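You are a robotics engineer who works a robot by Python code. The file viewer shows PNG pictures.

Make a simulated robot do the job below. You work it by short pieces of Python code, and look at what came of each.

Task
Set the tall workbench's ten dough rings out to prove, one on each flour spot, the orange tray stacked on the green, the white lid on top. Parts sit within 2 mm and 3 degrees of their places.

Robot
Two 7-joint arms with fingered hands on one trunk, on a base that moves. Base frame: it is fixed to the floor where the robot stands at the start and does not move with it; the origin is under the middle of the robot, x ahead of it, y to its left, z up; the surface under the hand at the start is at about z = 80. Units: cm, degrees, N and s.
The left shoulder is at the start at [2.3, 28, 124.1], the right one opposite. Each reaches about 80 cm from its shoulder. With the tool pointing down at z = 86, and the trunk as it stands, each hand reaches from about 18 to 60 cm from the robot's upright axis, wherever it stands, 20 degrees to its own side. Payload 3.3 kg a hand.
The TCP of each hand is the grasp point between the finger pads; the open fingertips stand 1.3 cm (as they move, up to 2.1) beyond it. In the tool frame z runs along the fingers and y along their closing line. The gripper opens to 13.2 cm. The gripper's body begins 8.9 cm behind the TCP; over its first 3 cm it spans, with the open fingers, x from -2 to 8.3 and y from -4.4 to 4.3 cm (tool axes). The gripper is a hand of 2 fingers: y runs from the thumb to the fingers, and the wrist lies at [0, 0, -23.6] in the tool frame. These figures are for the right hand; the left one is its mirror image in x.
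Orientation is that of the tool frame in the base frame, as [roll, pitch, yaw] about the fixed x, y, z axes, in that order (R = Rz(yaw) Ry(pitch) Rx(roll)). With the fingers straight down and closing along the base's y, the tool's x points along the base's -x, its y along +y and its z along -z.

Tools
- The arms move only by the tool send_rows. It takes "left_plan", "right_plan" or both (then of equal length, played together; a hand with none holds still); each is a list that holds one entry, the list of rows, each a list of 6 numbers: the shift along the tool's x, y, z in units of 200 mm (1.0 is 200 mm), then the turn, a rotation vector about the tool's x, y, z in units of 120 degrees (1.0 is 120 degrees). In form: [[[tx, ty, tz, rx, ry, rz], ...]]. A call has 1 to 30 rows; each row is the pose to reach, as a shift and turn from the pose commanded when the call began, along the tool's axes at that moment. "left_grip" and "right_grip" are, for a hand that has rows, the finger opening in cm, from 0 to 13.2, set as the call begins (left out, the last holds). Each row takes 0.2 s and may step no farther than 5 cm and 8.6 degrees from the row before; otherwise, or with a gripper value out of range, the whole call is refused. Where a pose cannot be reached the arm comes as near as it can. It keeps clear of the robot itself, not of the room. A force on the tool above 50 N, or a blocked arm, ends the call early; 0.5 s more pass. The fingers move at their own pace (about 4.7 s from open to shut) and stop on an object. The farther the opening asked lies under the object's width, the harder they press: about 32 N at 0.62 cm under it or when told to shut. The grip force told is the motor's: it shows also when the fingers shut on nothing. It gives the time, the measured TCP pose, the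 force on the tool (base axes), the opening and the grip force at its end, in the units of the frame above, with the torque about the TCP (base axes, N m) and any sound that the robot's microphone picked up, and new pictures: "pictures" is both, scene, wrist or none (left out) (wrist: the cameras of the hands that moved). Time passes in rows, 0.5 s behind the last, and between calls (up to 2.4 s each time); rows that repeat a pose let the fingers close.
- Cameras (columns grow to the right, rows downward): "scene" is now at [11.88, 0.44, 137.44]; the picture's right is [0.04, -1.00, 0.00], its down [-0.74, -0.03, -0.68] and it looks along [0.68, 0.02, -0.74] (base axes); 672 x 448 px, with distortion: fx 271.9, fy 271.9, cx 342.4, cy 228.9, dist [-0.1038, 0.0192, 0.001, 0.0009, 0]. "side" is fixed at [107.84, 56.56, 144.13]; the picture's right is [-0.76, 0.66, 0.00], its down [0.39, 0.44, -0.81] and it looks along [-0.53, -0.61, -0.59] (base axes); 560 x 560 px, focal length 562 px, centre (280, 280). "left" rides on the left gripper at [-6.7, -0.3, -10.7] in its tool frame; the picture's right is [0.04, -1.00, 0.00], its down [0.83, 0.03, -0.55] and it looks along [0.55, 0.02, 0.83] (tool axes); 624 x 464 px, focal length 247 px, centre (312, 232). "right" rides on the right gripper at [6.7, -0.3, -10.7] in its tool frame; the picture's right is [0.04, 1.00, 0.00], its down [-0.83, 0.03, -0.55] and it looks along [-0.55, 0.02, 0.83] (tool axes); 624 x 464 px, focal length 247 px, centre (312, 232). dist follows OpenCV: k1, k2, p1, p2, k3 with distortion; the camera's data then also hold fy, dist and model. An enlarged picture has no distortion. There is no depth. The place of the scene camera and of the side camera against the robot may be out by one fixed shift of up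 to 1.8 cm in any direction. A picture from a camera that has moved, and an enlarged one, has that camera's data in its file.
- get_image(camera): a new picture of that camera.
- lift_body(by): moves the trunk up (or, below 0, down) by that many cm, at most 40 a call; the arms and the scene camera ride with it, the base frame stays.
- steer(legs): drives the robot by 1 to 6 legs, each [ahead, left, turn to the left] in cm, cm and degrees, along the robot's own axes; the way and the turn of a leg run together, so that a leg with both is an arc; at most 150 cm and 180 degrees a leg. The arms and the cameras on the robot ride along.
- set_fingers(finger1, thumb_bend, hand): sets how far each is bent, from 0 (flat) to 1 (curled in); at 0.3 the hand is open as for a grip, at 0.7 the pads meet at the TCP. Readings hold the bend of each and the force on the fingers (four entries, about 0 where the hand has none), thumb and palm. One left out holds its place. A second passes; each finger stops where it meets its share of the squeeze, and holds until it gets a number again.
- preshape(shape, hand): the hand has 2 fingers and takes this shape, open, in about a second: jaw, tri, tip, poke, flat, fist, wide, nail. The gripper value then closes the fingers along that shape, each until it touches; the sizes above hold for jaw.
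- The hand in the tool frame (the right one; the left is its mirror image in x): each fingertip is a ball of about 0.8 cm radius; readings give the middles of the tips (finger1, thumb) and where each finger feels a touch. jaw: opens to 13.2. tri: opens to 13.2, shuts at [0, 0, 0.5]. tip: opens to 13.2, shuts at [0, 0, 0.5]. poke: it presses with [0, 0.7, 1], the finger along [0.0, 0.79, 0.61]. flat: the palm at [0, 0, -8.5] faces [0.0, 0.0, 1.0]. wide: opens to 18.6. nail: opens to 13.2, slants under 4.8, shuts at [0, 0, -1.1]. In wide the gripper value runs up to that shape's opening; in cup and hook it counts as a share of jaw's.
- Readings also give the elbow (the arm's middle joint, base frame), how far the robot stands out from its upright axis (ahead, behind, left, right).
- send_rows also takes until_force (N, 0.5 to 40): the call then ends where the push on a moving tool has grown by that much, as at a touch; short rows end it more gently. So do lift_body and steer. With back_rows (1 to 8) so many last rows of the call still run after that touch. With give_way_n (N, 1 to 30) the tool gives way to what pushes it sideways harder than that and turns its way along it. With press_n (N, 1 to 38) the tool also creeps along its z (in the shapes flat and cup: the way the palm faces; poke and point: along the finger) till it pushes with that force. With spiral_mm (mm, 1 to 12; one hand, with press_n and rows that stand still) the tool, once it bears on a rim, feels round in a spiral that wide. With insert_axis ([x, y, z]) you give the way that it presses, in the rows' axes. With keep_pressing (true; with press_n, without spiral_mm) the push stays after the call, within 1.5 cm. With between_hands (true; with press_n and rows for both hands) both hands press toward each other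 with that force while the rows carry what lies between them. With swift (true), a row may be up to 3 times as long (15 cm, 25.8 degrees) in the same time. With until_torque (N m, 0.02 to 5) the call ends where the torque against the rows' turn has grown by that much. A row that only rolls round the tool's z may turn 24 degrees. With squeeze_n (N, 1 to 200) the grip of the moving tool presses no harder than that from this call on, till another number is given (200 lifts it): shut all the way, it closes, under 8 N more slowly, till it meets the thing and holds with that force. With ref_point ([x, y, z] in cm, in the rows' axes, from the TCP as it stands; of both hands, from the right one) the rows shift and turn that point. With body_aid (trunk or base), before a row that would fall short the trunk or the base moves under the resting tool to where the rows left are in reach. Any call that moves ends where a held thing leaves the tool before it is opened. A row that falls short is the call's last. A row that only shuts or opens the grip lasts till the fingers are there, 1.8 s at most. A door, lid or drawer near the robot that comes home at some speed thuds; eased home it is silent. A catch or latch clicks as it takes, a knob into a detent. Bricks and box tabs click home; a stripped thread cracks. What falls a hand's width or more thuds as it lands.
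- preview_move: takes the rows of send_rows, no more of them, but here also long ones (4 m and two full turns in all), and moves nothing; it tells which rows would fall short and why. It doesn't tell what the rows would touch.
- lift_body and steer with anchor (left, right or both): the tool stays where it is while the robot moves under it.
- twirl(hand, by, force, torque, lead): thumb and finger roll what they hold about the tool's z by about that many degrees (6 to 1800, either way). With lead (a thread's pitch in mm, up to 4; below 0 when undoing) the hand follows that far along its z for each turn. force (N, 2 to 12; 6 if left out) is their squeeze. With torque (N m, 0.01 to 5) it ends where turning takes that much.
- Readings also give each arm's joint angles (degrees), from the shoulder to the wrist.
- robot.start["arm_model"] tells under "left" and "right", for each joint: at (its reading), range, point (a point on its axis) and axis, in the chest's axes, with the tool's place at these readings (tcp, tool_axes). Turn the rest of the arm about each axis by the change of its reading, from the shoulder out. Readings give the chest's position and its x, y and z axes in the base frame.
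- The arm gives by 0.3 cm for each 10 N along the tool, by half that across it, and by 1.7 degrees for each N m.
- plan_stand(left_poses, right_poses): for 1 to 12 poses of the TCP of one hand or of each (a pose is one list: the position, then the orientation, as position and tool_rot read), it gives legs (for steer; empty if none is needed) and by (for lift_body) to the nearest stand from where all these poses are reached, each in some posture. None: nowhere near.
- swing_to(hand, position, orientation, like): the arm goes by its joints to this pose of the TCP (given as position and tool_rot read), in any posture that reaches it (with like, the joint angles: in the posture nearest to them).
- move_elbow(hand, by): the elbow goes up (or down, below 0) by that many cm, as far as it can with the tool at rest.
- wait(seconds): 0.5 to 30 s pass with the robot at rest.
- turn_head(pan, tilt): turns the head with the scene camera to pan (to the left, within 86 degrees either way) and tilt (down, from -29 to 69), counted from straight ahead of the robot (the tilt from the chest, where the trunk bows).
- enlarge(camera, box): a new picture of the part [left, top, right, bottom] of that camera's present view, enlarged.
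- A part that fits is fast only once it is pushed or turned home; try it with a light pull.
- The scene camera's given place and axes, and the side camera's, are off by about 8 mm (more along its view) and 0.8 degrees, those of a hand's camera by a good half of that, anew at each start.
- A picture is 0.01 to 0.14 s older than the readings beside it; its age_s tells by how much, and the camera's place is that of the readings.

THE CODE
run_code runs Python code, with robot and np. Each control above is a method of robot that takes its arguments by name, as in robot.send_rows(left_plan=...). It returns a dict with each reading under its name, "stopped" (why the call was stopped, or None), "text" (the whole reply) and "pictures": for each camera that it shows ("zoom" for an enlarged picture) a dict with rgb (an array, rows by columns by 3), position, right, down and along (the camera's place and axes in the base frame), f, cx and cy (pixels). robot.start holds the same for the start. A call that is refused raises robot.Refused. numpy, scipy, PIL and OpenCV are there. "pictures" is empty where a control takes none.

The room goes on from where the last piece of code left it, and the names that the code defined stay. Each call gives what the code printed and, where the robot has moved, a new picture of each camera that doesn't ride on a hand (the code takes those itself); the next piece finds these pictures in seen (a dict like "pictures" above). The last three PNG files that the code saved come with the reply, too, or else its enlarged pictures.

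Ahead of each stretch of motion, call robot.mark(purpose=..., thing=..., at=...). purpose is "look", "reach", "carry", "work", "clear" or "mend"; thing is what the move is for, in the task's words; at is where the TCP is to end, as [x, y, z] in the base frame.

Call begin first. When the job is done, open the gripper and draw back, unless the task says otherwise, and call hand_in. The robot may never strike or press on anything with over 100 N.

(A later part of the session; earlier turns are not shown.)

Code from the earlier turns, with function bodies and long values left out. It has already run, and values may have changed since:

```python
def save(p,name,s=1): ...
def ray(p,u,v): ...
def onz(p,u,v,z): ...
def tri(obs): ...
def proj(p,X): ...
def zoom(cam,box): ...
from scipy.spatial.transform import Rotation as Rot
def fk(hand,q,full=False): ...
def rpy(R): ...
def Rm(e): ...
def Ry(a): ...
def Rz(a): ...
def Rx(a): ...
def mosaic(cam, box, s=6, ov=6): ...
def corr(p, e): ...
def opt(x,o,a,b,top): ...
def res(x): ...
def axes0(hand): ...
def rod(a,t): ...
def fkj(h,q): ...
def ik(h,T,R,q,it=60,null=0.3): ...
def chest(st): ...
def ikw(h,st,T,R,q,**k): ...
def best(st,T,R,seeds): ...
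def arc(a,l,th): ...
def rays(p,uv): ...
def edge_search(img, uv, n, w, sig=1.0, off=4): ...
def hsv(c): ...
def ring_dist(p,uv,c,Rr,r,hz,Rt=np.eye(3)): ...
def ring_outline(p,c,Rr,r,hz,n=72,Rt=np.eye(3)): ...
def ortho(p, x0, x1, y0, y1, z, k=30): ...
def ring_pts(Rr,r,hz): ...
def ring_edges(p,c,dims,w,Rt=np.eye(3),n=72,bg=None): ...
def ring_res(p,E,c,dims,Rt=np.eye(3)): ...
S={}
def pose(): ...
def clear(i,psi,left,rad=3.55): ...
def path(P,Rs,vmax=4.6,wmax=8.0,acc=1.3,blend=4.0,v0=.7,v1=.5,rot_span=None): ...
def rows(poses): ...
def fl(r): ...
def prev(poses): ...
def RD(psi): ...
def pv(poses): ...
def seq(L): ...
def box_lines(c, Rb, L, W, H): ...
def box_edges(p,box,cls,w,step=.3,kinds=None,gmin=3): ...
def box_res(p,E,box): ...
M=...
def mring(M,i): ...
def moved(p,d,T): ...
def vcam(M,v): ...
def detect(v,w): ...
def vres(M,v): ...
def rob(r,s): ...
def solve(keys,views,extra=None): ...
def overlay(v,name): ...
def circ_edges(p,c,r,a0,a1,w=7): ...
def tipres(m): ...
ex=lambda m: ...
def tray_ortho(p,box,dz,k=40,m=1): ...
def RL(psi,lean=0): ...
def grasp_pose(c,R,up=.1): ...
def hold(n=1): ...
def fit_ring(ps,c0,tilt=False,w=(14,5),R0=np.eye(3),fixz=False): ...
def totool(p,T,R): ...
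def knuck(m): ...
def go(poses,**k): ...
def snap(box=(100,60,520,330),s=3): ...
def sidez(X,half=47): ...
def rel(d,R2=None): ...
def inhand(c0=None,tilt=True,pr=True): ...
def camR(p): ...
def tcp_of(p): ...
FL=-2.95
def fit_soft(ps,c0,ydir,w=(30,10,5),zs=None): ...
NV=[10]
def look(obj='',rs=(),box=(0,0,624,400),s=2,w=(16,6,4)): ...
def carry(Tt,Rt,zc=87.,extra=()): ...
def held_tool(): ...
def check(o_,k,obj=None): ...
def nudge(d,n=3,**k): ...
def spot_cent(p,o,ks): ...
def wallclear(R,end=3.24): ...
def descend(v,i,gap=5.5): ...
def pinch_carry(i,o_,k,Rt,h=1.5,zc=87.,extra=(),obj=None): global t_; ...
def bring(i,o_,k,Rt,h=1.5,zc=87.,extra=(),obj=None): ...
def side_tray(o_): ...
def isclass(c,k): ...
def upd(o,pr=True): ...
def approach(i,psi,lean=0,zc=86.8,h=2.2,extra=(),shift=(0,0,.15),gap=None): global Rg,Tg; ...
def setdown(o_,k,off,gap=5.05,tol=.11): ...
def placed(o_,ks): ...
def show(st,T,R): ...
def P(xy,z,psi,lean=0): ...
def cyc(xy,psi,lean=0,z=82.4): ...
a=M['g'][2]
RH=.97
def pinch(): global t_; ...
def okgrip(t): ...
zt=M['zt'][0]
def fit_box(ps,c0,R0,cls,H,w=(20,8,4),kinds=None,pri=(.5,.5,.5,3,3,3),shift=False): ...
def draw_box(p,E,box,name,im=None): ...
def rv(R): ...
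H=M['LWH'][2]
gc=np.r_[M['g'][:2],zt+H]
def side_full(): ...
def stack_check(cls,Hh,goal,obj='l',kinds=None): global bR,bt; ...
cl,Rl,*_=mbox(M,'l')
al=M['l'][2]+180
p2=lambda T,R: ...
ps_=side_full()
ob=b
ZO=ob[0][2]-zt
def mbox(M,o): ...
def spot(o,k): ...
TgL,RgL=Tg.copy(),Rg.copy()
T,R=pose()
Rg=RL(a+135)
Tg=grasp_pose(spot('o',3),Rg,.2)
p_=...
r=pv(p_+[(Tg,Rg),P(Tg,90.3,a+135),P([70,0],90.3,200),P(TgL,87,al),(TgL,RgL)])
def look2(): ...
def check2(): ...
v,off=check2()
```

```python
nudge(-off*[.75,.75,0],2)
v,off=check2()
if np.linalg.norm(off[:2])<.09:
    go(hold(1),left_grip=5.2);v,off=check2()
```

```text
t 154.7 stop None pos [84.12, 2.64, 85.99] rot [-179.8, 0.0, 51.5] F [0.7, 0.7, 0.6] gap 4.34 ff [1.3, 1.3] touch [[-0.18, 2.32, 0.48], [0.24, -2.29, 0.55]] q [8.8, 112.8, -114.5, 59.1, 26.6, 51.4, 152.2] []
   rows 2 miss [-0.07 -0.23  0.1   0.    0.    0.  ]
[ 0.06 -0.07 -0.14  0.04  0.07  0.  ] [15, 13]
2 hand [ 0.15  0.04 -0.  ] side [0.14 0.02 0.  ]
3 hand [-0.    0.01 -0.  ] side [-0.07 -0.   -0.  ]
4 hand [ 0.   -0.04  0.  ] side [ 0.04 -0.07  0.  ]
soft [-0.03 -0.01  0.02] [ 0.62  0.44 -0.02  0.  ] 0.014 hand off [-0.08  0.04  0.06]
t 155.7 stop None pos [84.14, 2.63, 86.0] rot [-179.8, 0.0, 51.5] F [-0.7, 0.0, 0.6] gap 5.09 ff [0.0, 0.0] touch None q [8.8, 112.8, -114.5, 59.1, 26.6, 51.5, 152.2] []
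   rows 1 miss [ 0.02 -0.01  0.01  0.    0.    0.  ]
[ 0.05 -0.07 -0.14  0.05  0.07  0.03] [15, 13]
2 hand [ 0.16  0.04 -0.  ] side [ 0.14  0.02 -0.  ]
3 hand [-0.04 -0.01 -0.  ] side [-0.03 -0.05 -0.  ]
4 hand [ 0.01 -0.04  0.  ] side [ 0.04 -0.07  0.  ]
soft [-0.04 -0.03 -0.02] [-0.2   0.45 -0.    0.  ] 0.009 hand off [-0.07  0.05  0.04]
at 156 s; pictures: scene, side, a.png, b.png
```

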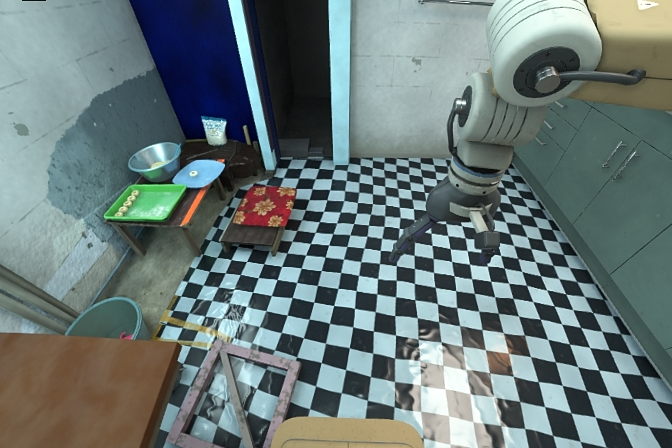

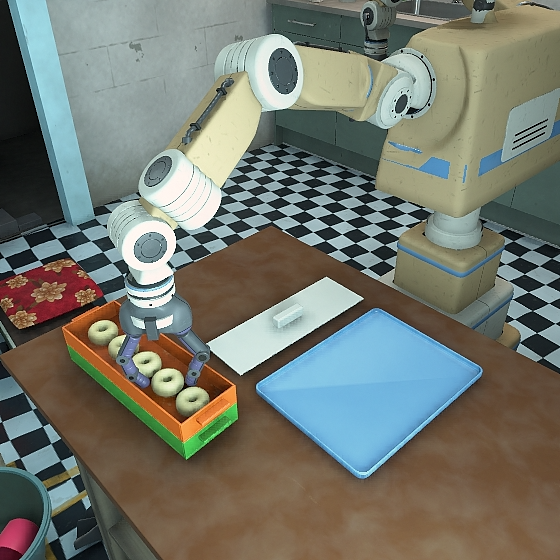

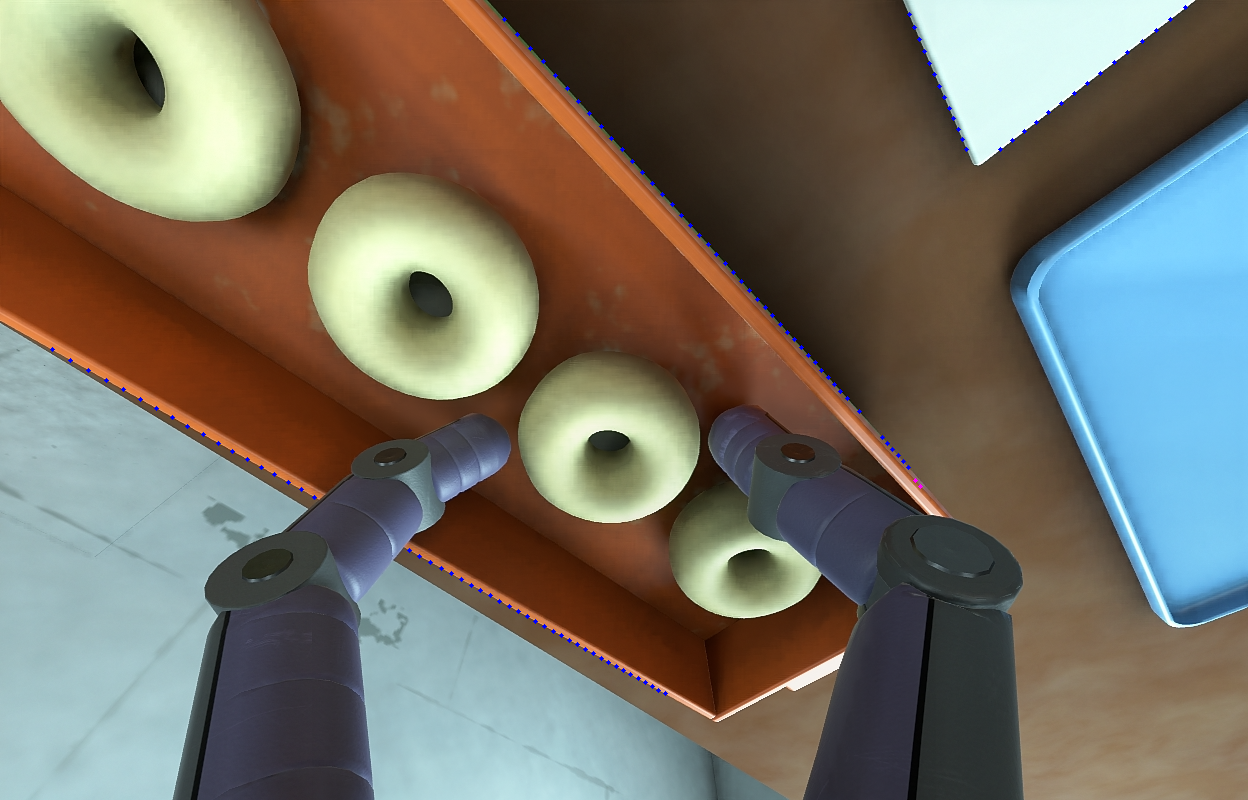

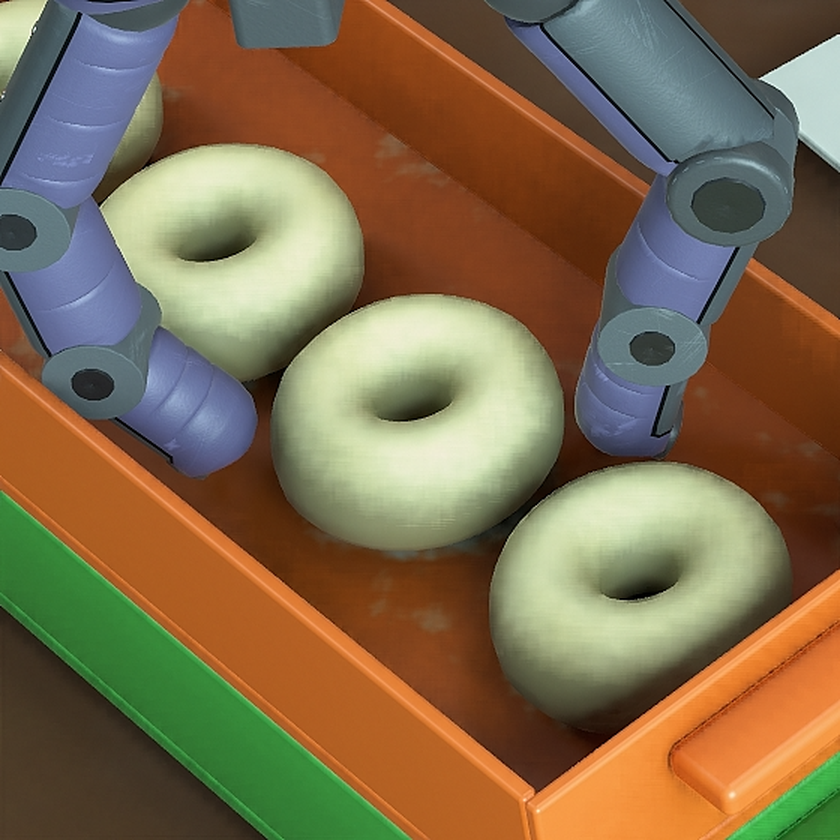

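```python
def check2(kk):
    v=look2();sz=sidez(spot('o',kk));Ra=Rz(a)
    for k in (kk-1,kk,kk+1):
        print(k,*[f'{nm} {Ra.T@(fit_ring(pp,spot("o",k),fixz=True)[0][:3]-spot("o",k))}' for nm,pp in (('hand',[vcam(M,v)]),('side',[sz]))])
    x,n,e=fit_soft([vcam(M,v),sz],spot('o',kk),v['R'][:,1],w=(14,6,4));print('soft',Ra.T@(x[:3]-spot('o',kk)),x[3:],e,'hand off',v['R'].T@(v['T']-Tg));overlay(v,'a.png');save(sz,'b.png',1.5);return v,x[:3]-spot('o',kk)
T,R=pose();Tg=grasp_pose(spot('o',2),Rg,.2);d=Tg-v['T']
p_=path([T,T+[0,0,3.2],T+d+[0,0,3.2],T+d],[R,R],blend=[(.9,.9),(.9,.9)],vmax=1.6,v0=.5,v1=.25,acc=.8);r=pv(p_);print(r);assert r.startswith('every')
robot.mark(purpose='mend',thing='dough ring',at=Tg.round(1).tolist());go(p_,left_grip=5.5)
v,off=check2(2);assert np.abs(v['R'].T@(v['T']-Tg)).max()<.3
go(hold(1),left_grip=4.2,squeeze_n=1.5)
v,off=check2(2)
```

```text
every row is in reach
t 158.0 stop None pos [84.83, -2.7, 86.07] rot [-179.9, 0.0, 51.5] F [0.3, -0.5, 0.0] gap 5.46 ff [0.0, 0.1] touch None q [-3.6, 113.4, -97.8, 59.9, 21.8, 52.0, 154.7] []
   rows 9 miss [ 0.06  0.02  0.03 -0.06 -0.08  0.  ]
[ 0.02 -0.09 -0.04 -0.05  0.11  0.02] [15, 30]
1 hand [ 0.04  0.02 -0.  ] side [ 0.02  0.01 -0.  ]
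2 hand [ 0.1   0.04 -0.  ] side [0.13 0.02 0.  ]
3 hand [-0.1  -0.02  0.  ] side [-0.03 -0.05  0.  ]
soft [ 0.11  0.03 -0.02] [ 0.25 -0.    0.   -0.  ] 0.007 hand off [-0.05 -0.04 -0.01]
t 159.1 stop None pos [84.83, -2.69, 86.07] rot [-179.8, 0.0, 51.5] F [-0.6, -0.7, 0.7] gap 4.39 ff [1.3, 1.3] touch [[-0.05, 2.27, 0.57], [0.22, -2.32, 0.5]] q [-3.6, 113.5, -97.8, 60.0, 21.8, 52.0, 154.7] []
   rows 1 miss [ 0.    0.01  0.    0.06  0.08 -0.  ]
[-0.   -0.11 -0.06 -0.06  0.07 -0.  ] [15, 30]
1 hand [ 0.04  0.03 -0.  ] side [ 0.01  0.   -0.  ]
2 hand [ 0.1   0.05 -0.  ] side [ 0.11  0.03 -0.  ]
3 hand [-0.09 -0.02  0.  ] side [-0.03 -0.05  0.  ]
soft [ 0.1   0.03 -0.01] [ 0.04  0.1  -0.01 -0.  ] 0.009 hand off [-0.08 -0.05  0.  ]
at 159 s; pictures: scene, side, a.png, b.png
```

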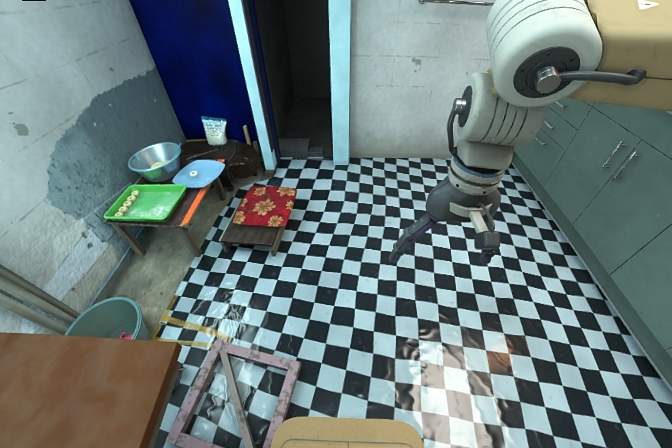

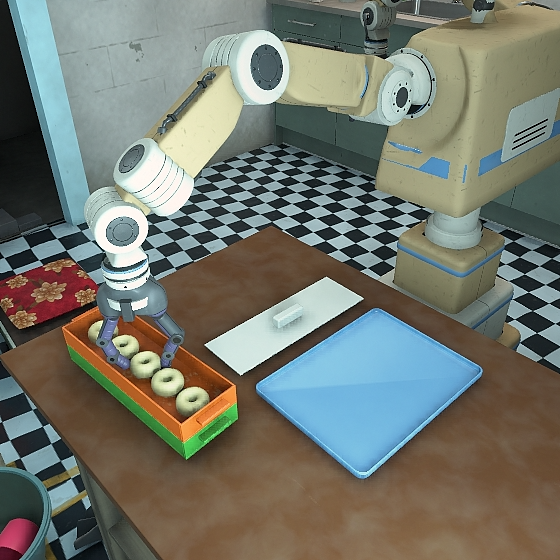

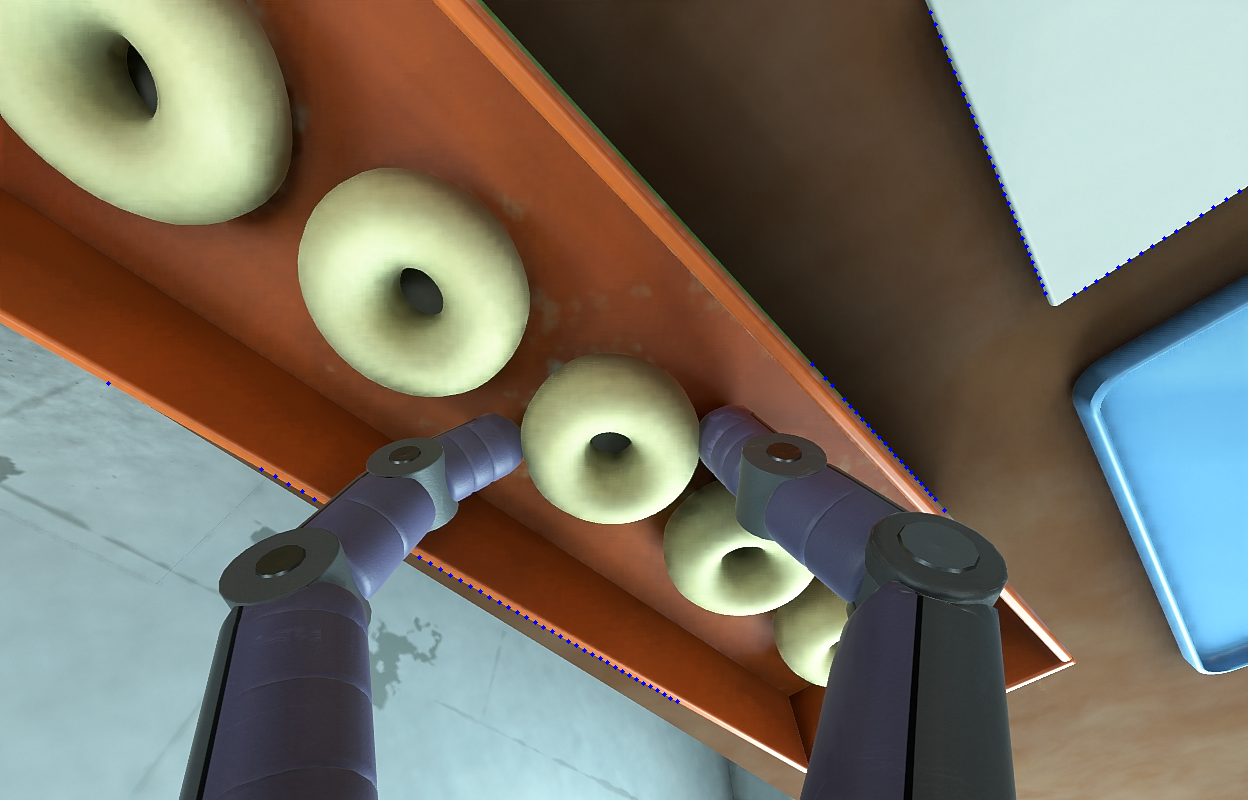

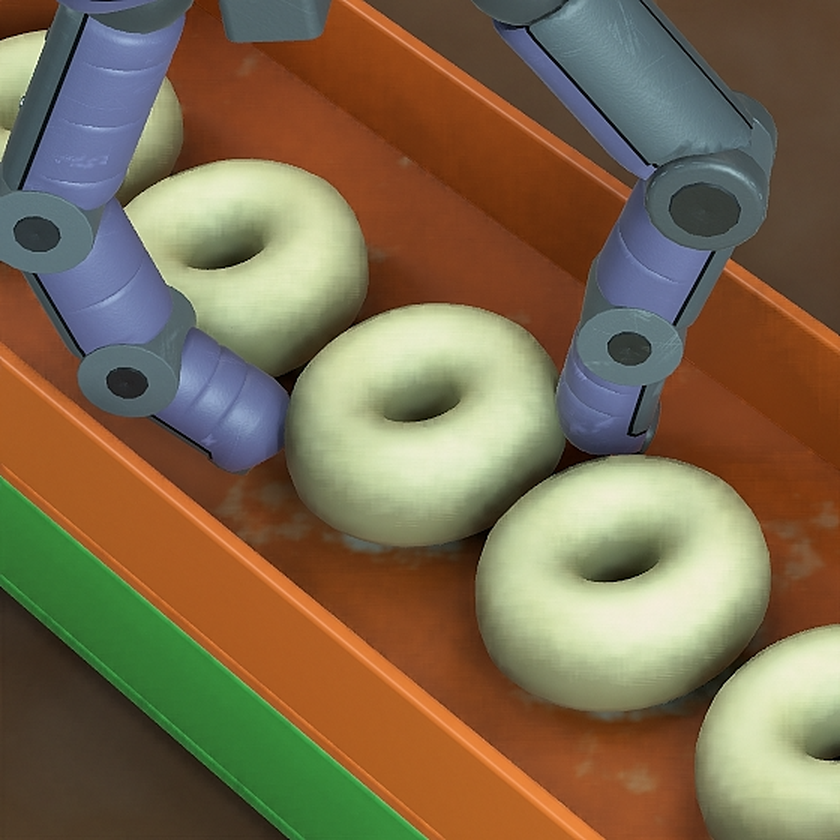

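```python
nudge(-off*[.95,.95,0],2)
v,off=check2(2)
if np.linalg.norm(off[:2])<.09:
    robot.mark(purpose='clear',thing='dough ring',at=pose()[0].round(1).tolist())
    go(hold(1),left_grip=5.2);v,off=check2(2)
```

```text
t 159.6 stop None pos [84.82, -2.66, 86.14] rot [-179.8, 0.0, 51.5] F [0.8, -0.7, 0.1] gap 4.32 ff [1.0, 1.0] touch [[-0.13, 2.29, 0.49], [0.2, -2.36, 0.42]] q [-3.8, 113.4, -97.5, 59.9, 21.7, 52.1, 154.7] []
   rows 2 miss [-0.05  0.12  0.07  0.    0.    0.  ]
[ 0.09 -0.07 -0.01 -0.05  0.1   0.02] [15, 30]
1 hand [ 0.01  0.04 -0.  ] side [0.02 0.   0.  ]
2 hand [-0.04  0.05 -0.  ] side [-0.04  0.01 -0.  ]
3 hand [-0.11 -0.02  0.  ] side [-0.03 -0.05  0.  ]
soft [-0.06  0.   -0.01] [-0.04  0.31 -0.02  0.  ] 0.009 hand off [-0.18  0.05 -0.  ]
t 160.6 stop None pos [84.83, -2.65, 86.16] rot [-179.9, 0.0, 51.5] F [0.0, 0.1, 0.4] gap 5.11 ff [0.1, 0.0] touch None q [-3.8, 113.5, -97.5, 59.9, 21.7, 52.1, 154.7] []
   rows 1 miss [ 0.01  0.01  0.02 -0.06 -0.08  0.  ]
[ 0.1  -0.07 -0.01 -0.07  0.1   0.03] [15, 30]
1 hand [ 0.01  0.04 -0.  ] side [ 0.02  0.   -0.  ]
2 hand [-0.05  0.01 -0.  ] side [ 0.01 -0.03 -0.  ]
3 hand [-0.11 -0.02  0.  ] side [-0.03 -0.05  0.  ]
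soft [-0.04 -0.   -0.04] [-0.01  0.73 -0.    0.  ] 0.007 hand off [-0.16  0.05 -0.03]
at 161 s; pictures: scene, side, a.png, b.png
```

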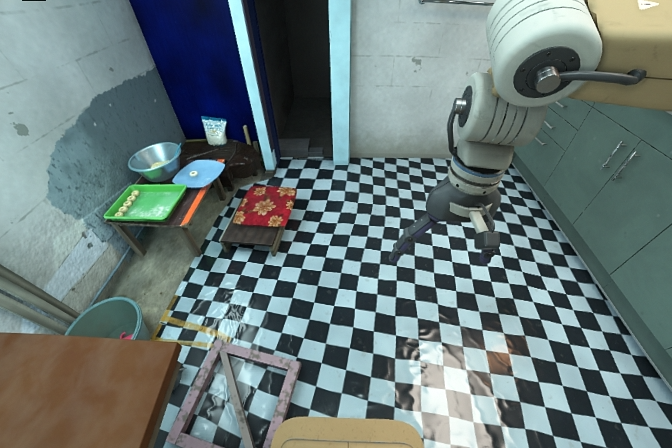

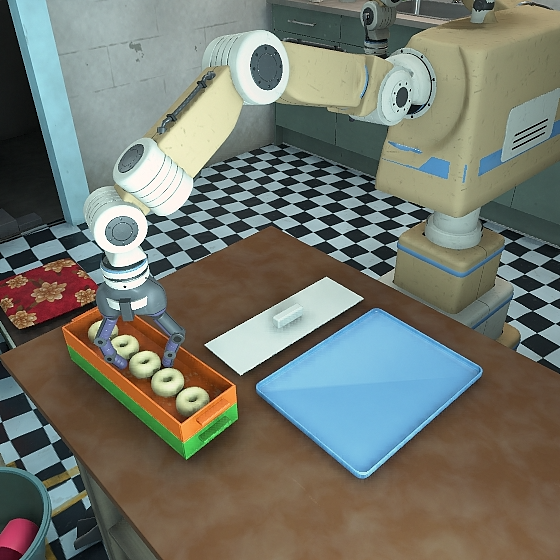

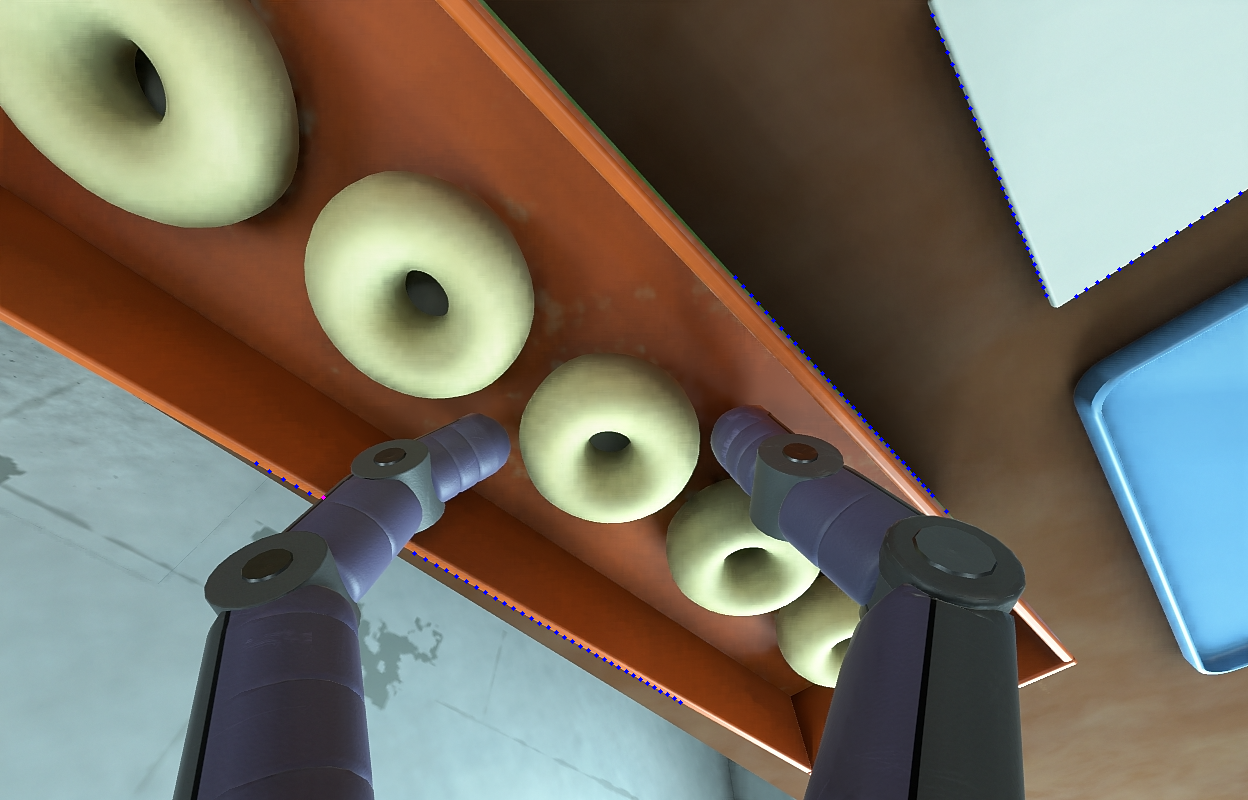

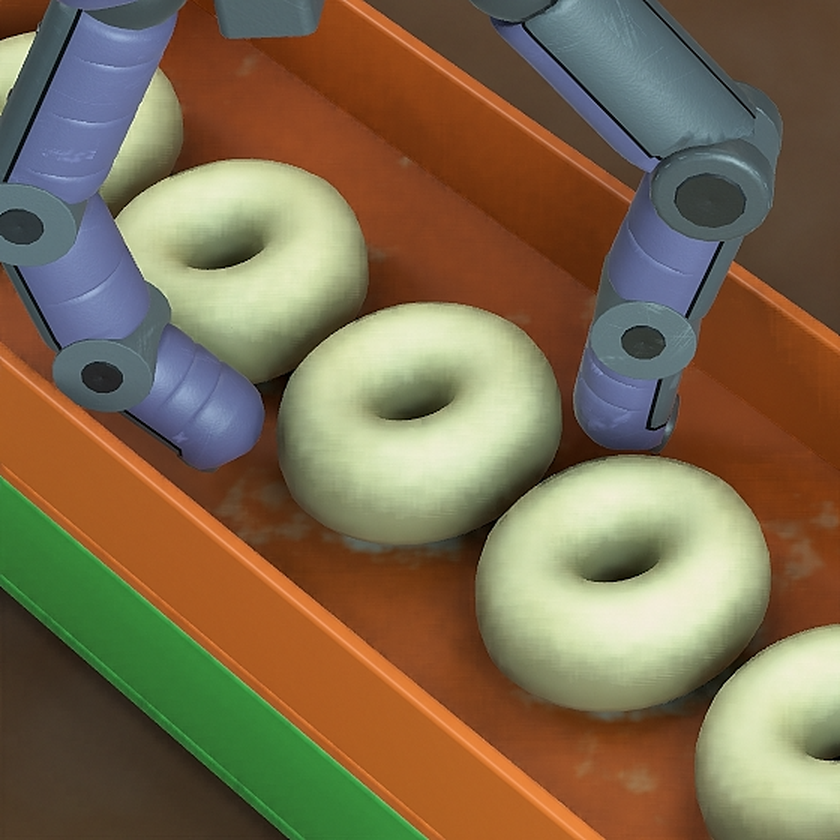

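```python
Tg,Rg=TgL,RgL;T,R=pose()
p_=path([T,[T[0],T[1],90.4],[70,-1,90.2],[Tg[0],Tg[1],87],Tg+[0,0,2.2]],[R,Rg],blend=[(1.3,3),(5,5),(3,1)],rot_span=(4,1.5),v0=.5,v1=.3,acc=1.1)
r=pv(p_+[(Tg,Rg),P(M['l'],86,al),P([66,-1],91,150),P(M['g'],91,a),P(M['g'],89,a)]);print(r);assert r.startswith('every')
robot.mark(purpose='reach',thing='white lid',at=Tg.round(1).tolist());go(p_)
ps_=side_full();b,E=fit_box([ps_],ob[0],ob[1],'o',H,w=(8,4,3),pri=(.2,.2,.01,.02,.02,.3));print('orange off',Rz(a).T@(b[0]-gc),rv(Rz(a).T@b[1]));save(ps_,'b.png')
offs=np.array([Rz(a).T@(fit_ring([ps_],spot('o',k),fixz=True)[0][:3]-spot('o',k)) for k in range(5)]);print(offs);assert np.linalg.norm(offs,axis=1).max()<.125
v=look('l');d=Tg-v['T'];print(d)
nudge(d*[.85,.85,1]+[0,0,.05],4,left_grip=3.0)
v=look('l');t=v['R'].T@(cl-v['T']);print('lid in tool',t,rv(v['R']@Rg.T));overlay(v,'a.png')
```

```text
every row is in reach
t 163.5 stop None pos [58.5, -0.52, 84.57] rot [179.9, -0.3, 1.2] F [-0.2, 0.6, -0.1] gap 5.15 ff [0.0, 0.0] touch None q [-20.2, 136.3, -102.3, 138.0, 31.0, 2.2, 81.3] []
   rows 12 miss [ 0.08  0.07 -0.22 -0.09 -0.3  -0.  ]
 fit n [244] res [np.float64(0.01)] sd [0.01 0.02 0.01 0.02 0.02 0.04]
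orange off [-0.03  0.03 -0.03] [-0.01 -0.03  0.11]
[[ 0.01 -0.08 -0.  ]
 [ 0.02  0.02 -0.  ]
 [ 0.01 -0.02 -0.  ]
 [-0.03 -0.05  0.  ]
 [ 0.04 -0.08  0.  ]]
l72 pose fix [-0.03 -0.05 -0.05 -0.02  0.05 -0.07] n 157 res 0.002 tcp [58.36 -0.81 84.68] vs reading [-0.14 -0.29  0.11]
[ 0.06  0.21 -2.09]
t 164.7 stop None pos [58.44, -0.52, 82.51] rot [179.9, -0.3, 1.2] F [0.5, -0.4, -0.3] gap 3.14 ff [0.0, 0.1] touch None q [-19.9, 131.7, -100.4, 136.5, 30.1, -1.4, 81.5] []
   rows 4 miss [-0.11 -0.18 -0.02  0.    0.    0.  ]
l73 pose fix [-0.   -0.11  0.04 -0.04 -0.02 -0.04] n 155 res 0.001 tcp [58.4  -0.59 82.57] vs reading [-0.04 -0.07  0.06]
lid in tool [ 0.   -0.02  1.7 ] [-0.07 -0.35 -0.08]
at 165 s; pictures: scene, side, b.png, a.png
```

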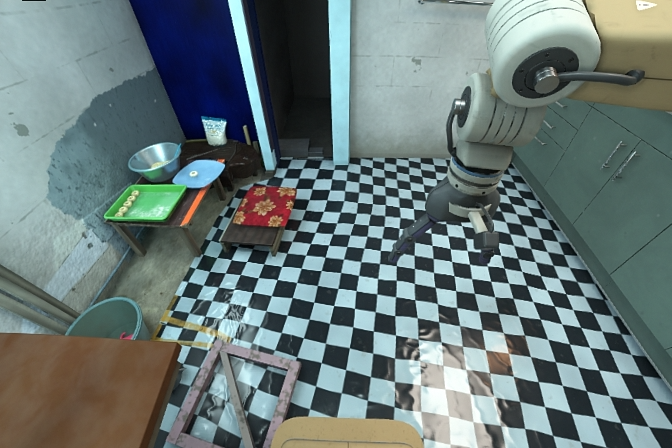

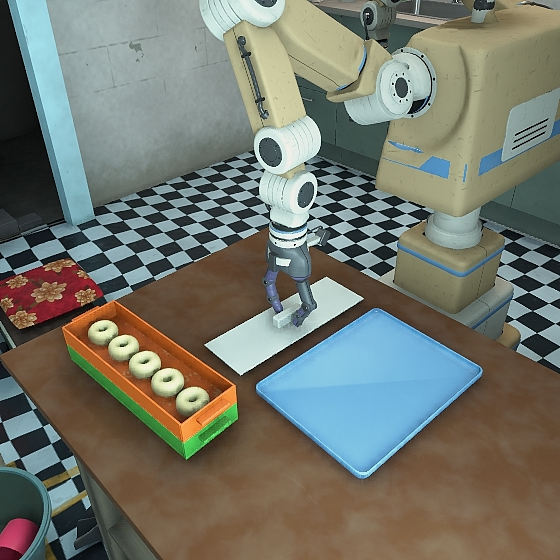

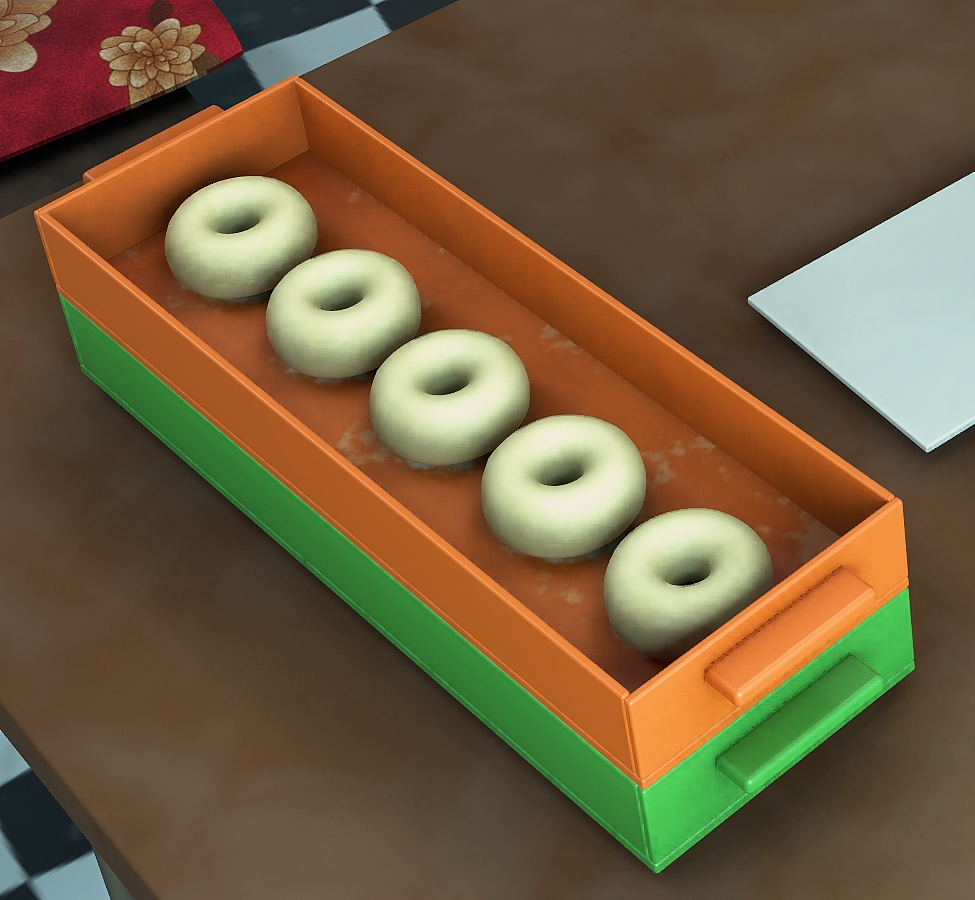

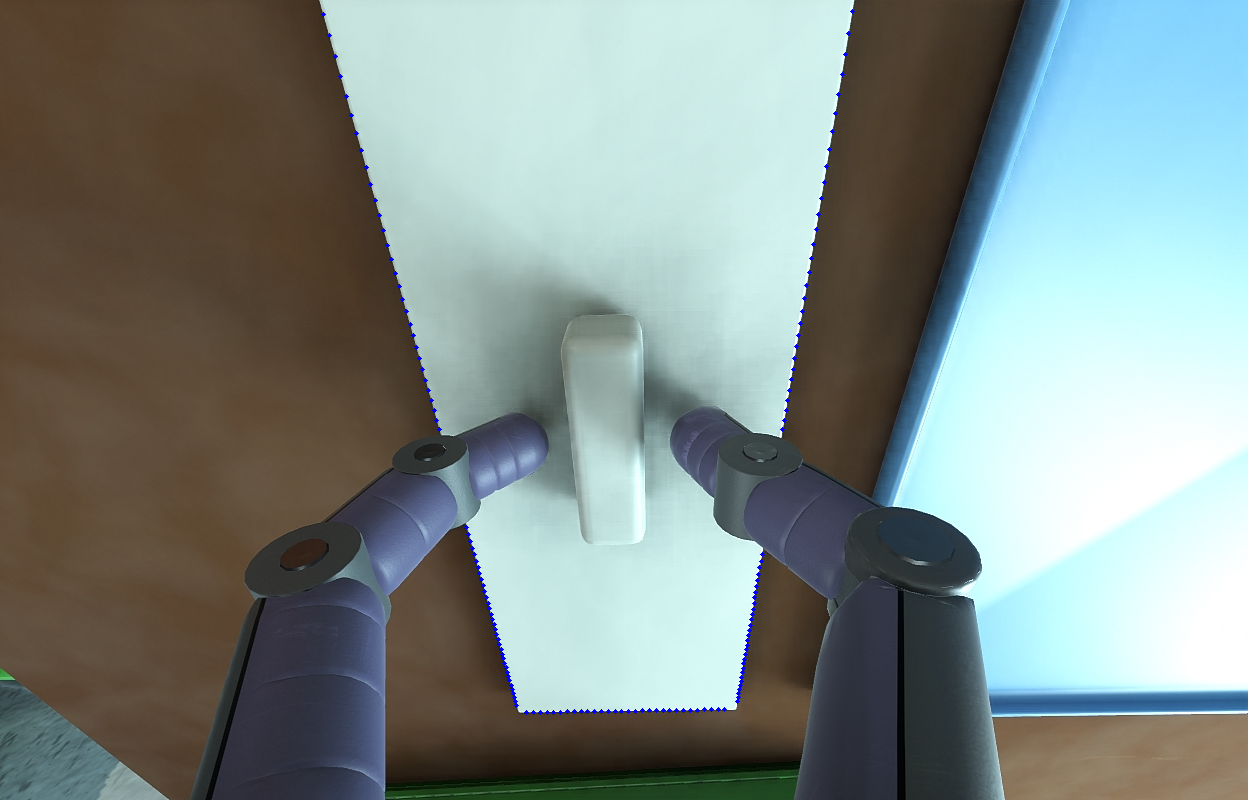

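```python
v73=v
o=go(hold(1),left_grip=0.6,squeeze_n=12);assert min(S['left_finger forces'][0],S['left_finger forces'][4])>4
v=look('');M['n'+v['id']]=M['n'+v73['id']].copy();ph=vcam(M,v);d=M['n'+v['id']];Tv=v['p']['tcp'][0]+d[:3];Rv=Rot.from_rotvec(np.radians(d[3:])).as_matrix()@v['p']['tcp'][1]
b,E=fit_box([ph],cl,Rz(al),'l',.25,pri=(.3,.3,.1,.3,.3,1));bt=Rv.T@(b[0]-Tv);bR=Rv.T@b[1];print(bt,rv(b[1]@Rz(al).T))
lc=mbox(M,'o')[0]+[0,0,.32];al2=a+.09
T,R=pose();Rt=Rz(al2)@bR.T;Tt=lc-Rt@bt
p_=path([T,[T[0],T[1],85],[62,-.8,91.6],[Tt[0],Tt[1],91.8],Tt+[0,0.12,1.4]],[R,Rt],blend=[(1.2,2),(1.5,2.5),(4,1.0)],rot_span=(4,2),vmax=3.5,wmax=6.5,acc=.7,v0=.3,v1=.25)
r=pv(p_+[(Tt,Rt)]);print(len(p_),r);assert r.startswith('every')
cs=np.array([[sa*14.6,sb*4.8,-.85] for sa in(1,-1) for sb in(1,-1)])
print([(round(float((p+r_@bt+cs@(r_@bR).T)[:,0].max()),1),round(float((p+r_@bt)[2]-.85),1)) for p,r_ in p_[:10]])
robot.mark(purpose='carry',thing='white lid',at=Tt.round(1).tolist());o=go(p_)
b,ps_,v=stack_check('l',.25,lc,obj='')
```

```text
t 165.6 stop None pos [58.44, -0.51, 82.49] rot [179.9, -0.3, 1.2] F [0.3, 0.5, -0.2] gap 1.63 ff [9.6, 9.7] touch [[0.02, 0.89, 0.44], [-0.01, -0.91, 0.4]] q [-19.9, 131.6, -100.4, 136.5, 30.1, -1.5, 81.5] []
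   rows 1 miss [ 0.    0.01 -0.02  0.    0.    0.  ]
Traceback (most recent call last):
  File "code27", line 21, in look
    for w_ in w: detect(v,w_);solve(['n'+i],[v])
                              ~~~~~^^^^^^^^^^^^^
  File "code19", line 71, in solve
    s=least_squares(f,np.concatenate([M[k] for k in keys]),max_nfev=30,x_scale='jac');M.update({k:v.copy() for k,v in un(s.x).items()});return s
  File "code19", line 65, in f
    m=un(x);r=[.6*rob(vres(m,v),.04) for v in views]
                      ~~~~^^^^^
  File "code19", line 57, in vres
    return np.concatenate([box_res(p,E,mbox(M,o)) for o,E in v['E'].items()]+[ring_res(p,E,mring(M,i),M['dims']) for i,E in v['ER'].items()])
           ~~~~~~~~~~~~~~^^^^^^^^^^^^^^^^^^^^^^^^^^^^^^^^^^^^^^^^^^^^^^^^^^^^^^^^^^^^^^^^^^^^^^^^^^^^^^^^^^^^^^^^^^^^^^^^^^^^^^^^^^^^^^^^^^^^
ValueError: need at least one array to concatenate
at 166 s; pictures: scene, side, 781_zoom.png, 782_zoom.png, 783_zoom.png
```

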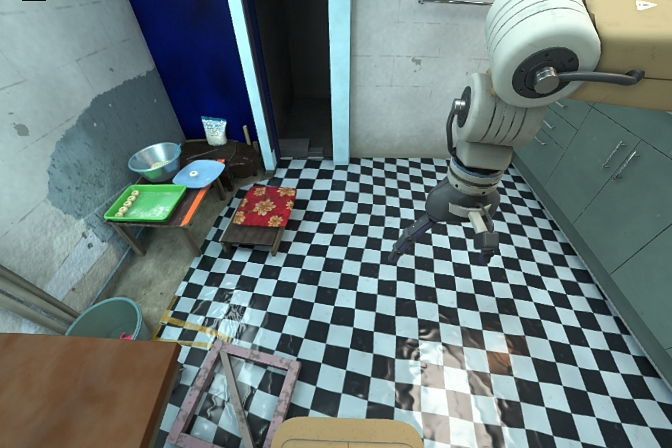

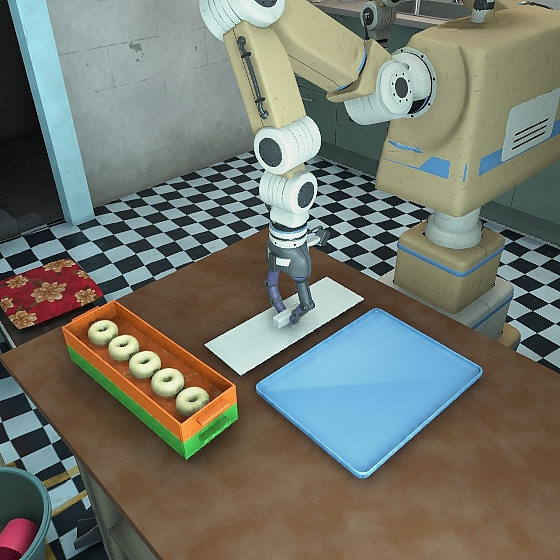

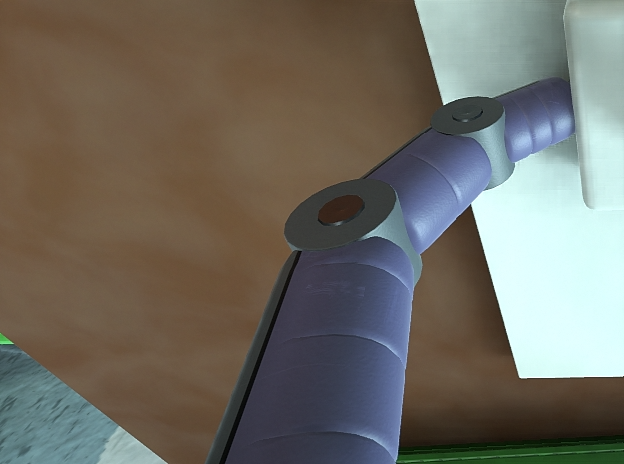

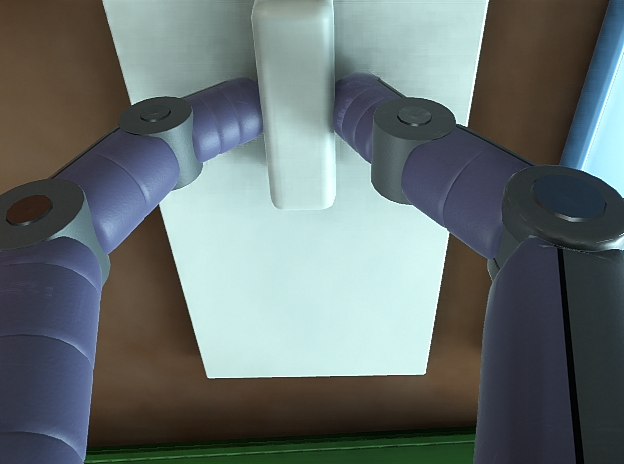

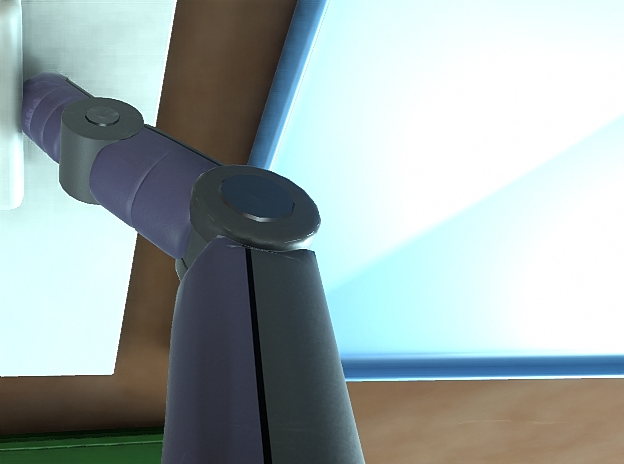

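```python
def vres(M,v):
    p=vcam(M,v)
    return np.concatenate([np.zeros(1)]+[box_res(p,E,mbox(M,o)) for o,E in v['E'].items()]+[ring_res(p,E,mring(M,i),M['dims']) for i,E in v['ER'].items()])
v=look('');M['n'+v['id']]=M['n'+v73['id']].copy();ph=vcam(M,v);d=M['n'+v['id']];Tv=v['p']['tcp'][0]+d[:3];Rv=Rot.from_rotvec(np.radians(d[3:])).as_matrix()@v['p']['tcp'][1]
b,E=fit_box([ph],cl,Rz(al),'l',.25,pri=(.3,.3,.1,.3,.3,1));bt=Rv.T@(b[0]-Tv);bR=Rv.T@b[1];print(bt,rv(b[1]@Rz(al).T))
lc=mbox(M,'o')[0]+[0,0,.32];al2=a+.09
T,R=pose();Rt=Rz(al2)@bR.T;Tt=lc-Rt@bt
p_=path([T,[T[0],T[1],85],[62,-.8,91.6],[Tt[0],Tt[1],91.8],Tt+[0,0.12,1.4]],[R,Rt],blend=[(1.2,2),(1.5,2.5),(4,1.0)],rot_span=(4,2),vmax=3.5,wmax=6.5,acc=.7,v0=.3,v1=.25)
r=pv(p_+[(Tt,Rt)]);print(len(p_),r)
cs=np.array([[sa*14.6,sb*4.8,-.85] for sa in(1,-1) for sb in(1,-1)])
print([(round(float((p+r_@bt+cs@(r_@bR).T)[:,0].max()),1),round(float((p+r_@bt)[2]-.85),1)) for p,r_ in p_[:10]])
```

```text
l75 pose fix [0. 0. 0. 0. 0. 0.] n 1 res 0.0 tcp [58.41 -0.48 82.51] vs reading [-0.03  0.03  0.02]
 fit n [154] res [np.float64(0.001)] sd [0.06 0.01 0.02 0.22 0.12 0.05]
[ 0.02 -0.07  1.65] [-0.09 -0.02 -0.01]
19 every row is in reach
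[(73.2, 80.6), (73.2, 81.9), (73.9, 83.8), (75.3, 86.1), (76.8, 88.1), (78.7, 89.0), (80.5, 89.1), (81.9, 89.1), (83.1, 89.2), (84.2, 89.2)]
at 166 s; pictures: scene, side, 788_zoom.png, 789_zoom.png, 790_zoom.png
```

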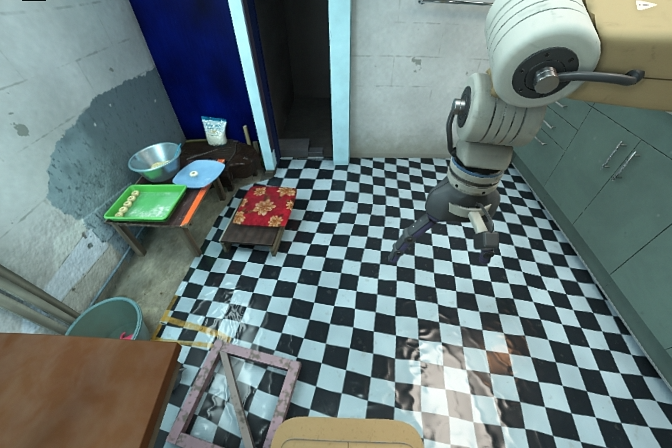

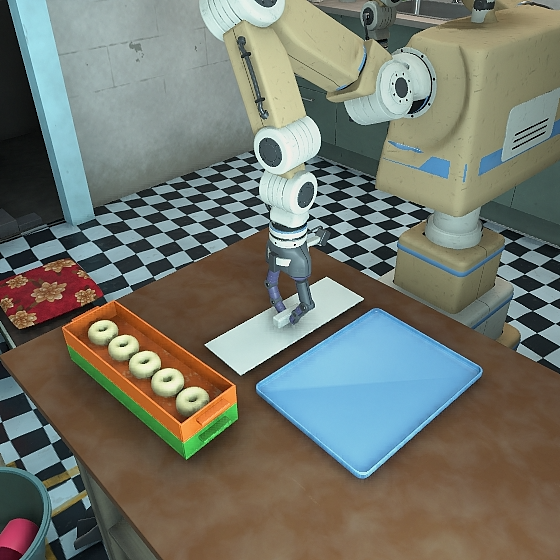

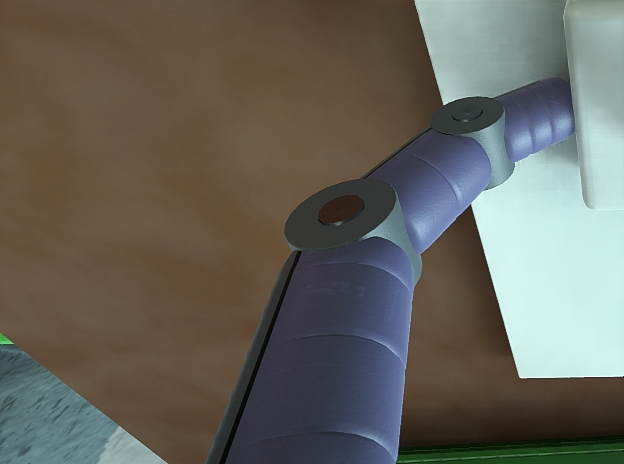

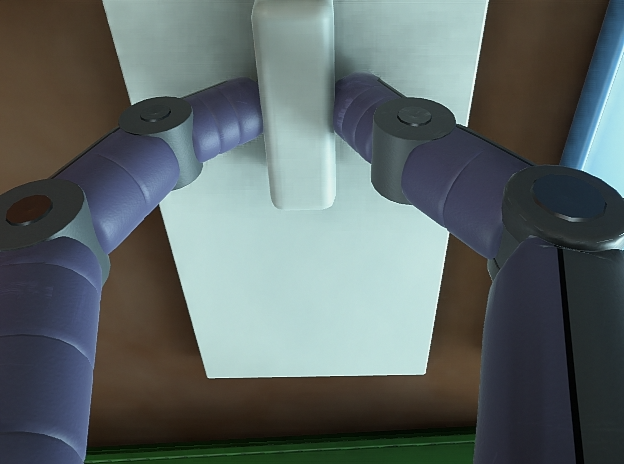

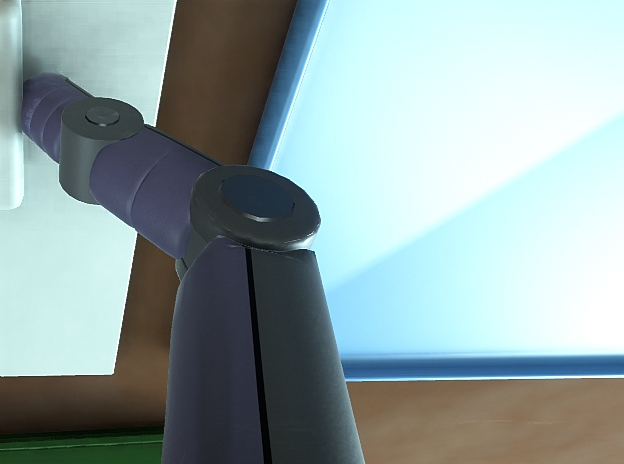

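```python
robot.mark(purpose='carry',thing='white lid',at=Tt.round(1).tolist());o=go(p_)
b,ps_,v=stack_check('l',.25,lc,obj='')
```

```text
t 170.0 stop None pos [84.85, -2.75, 90.88] rot [179.9, -0.2, -83.3] F [0.4, -0.5, -0.6] gap 1.57 ff [10.2, 10.2] touch [[0.03, 0.89, 0.39], [0.02, -0.92, 0.38]] q [-6.2, 116.6, -105.1, 56.2, 41.3, 55.0, 34.1] []
   rows 19 miss [ 0.13 -0.09  0.14  0.12  0.15  0.21]
l76 pose fix [0. 0. 0. 0. 0. 0.] n 1 res 0.0 tcp [84.85 -2.84 90.84] vs reading [-0.   -0.09 -0.04]
 fit n [119] res [np.float64(0.001)] sd [0.03 0.09 0.02 0.17 0.83 0.06]
hand cam  off(a,b,z) [-0.09 -0.1   1.49] rot [-0.07 -0.1   0.2 ] in tool [ 0.04 -0.05  1.67]
 fit n [191] res [np.float64(0.003)] sd [0.02 0.05 0.05 0.09 0.11 0.06]
with side off(a,b,z) [0.04 0.01 1.52] rot [ 0.02 -0.01  0.22]
at 170 s; pictures: scene, side, a.png, b.png
```

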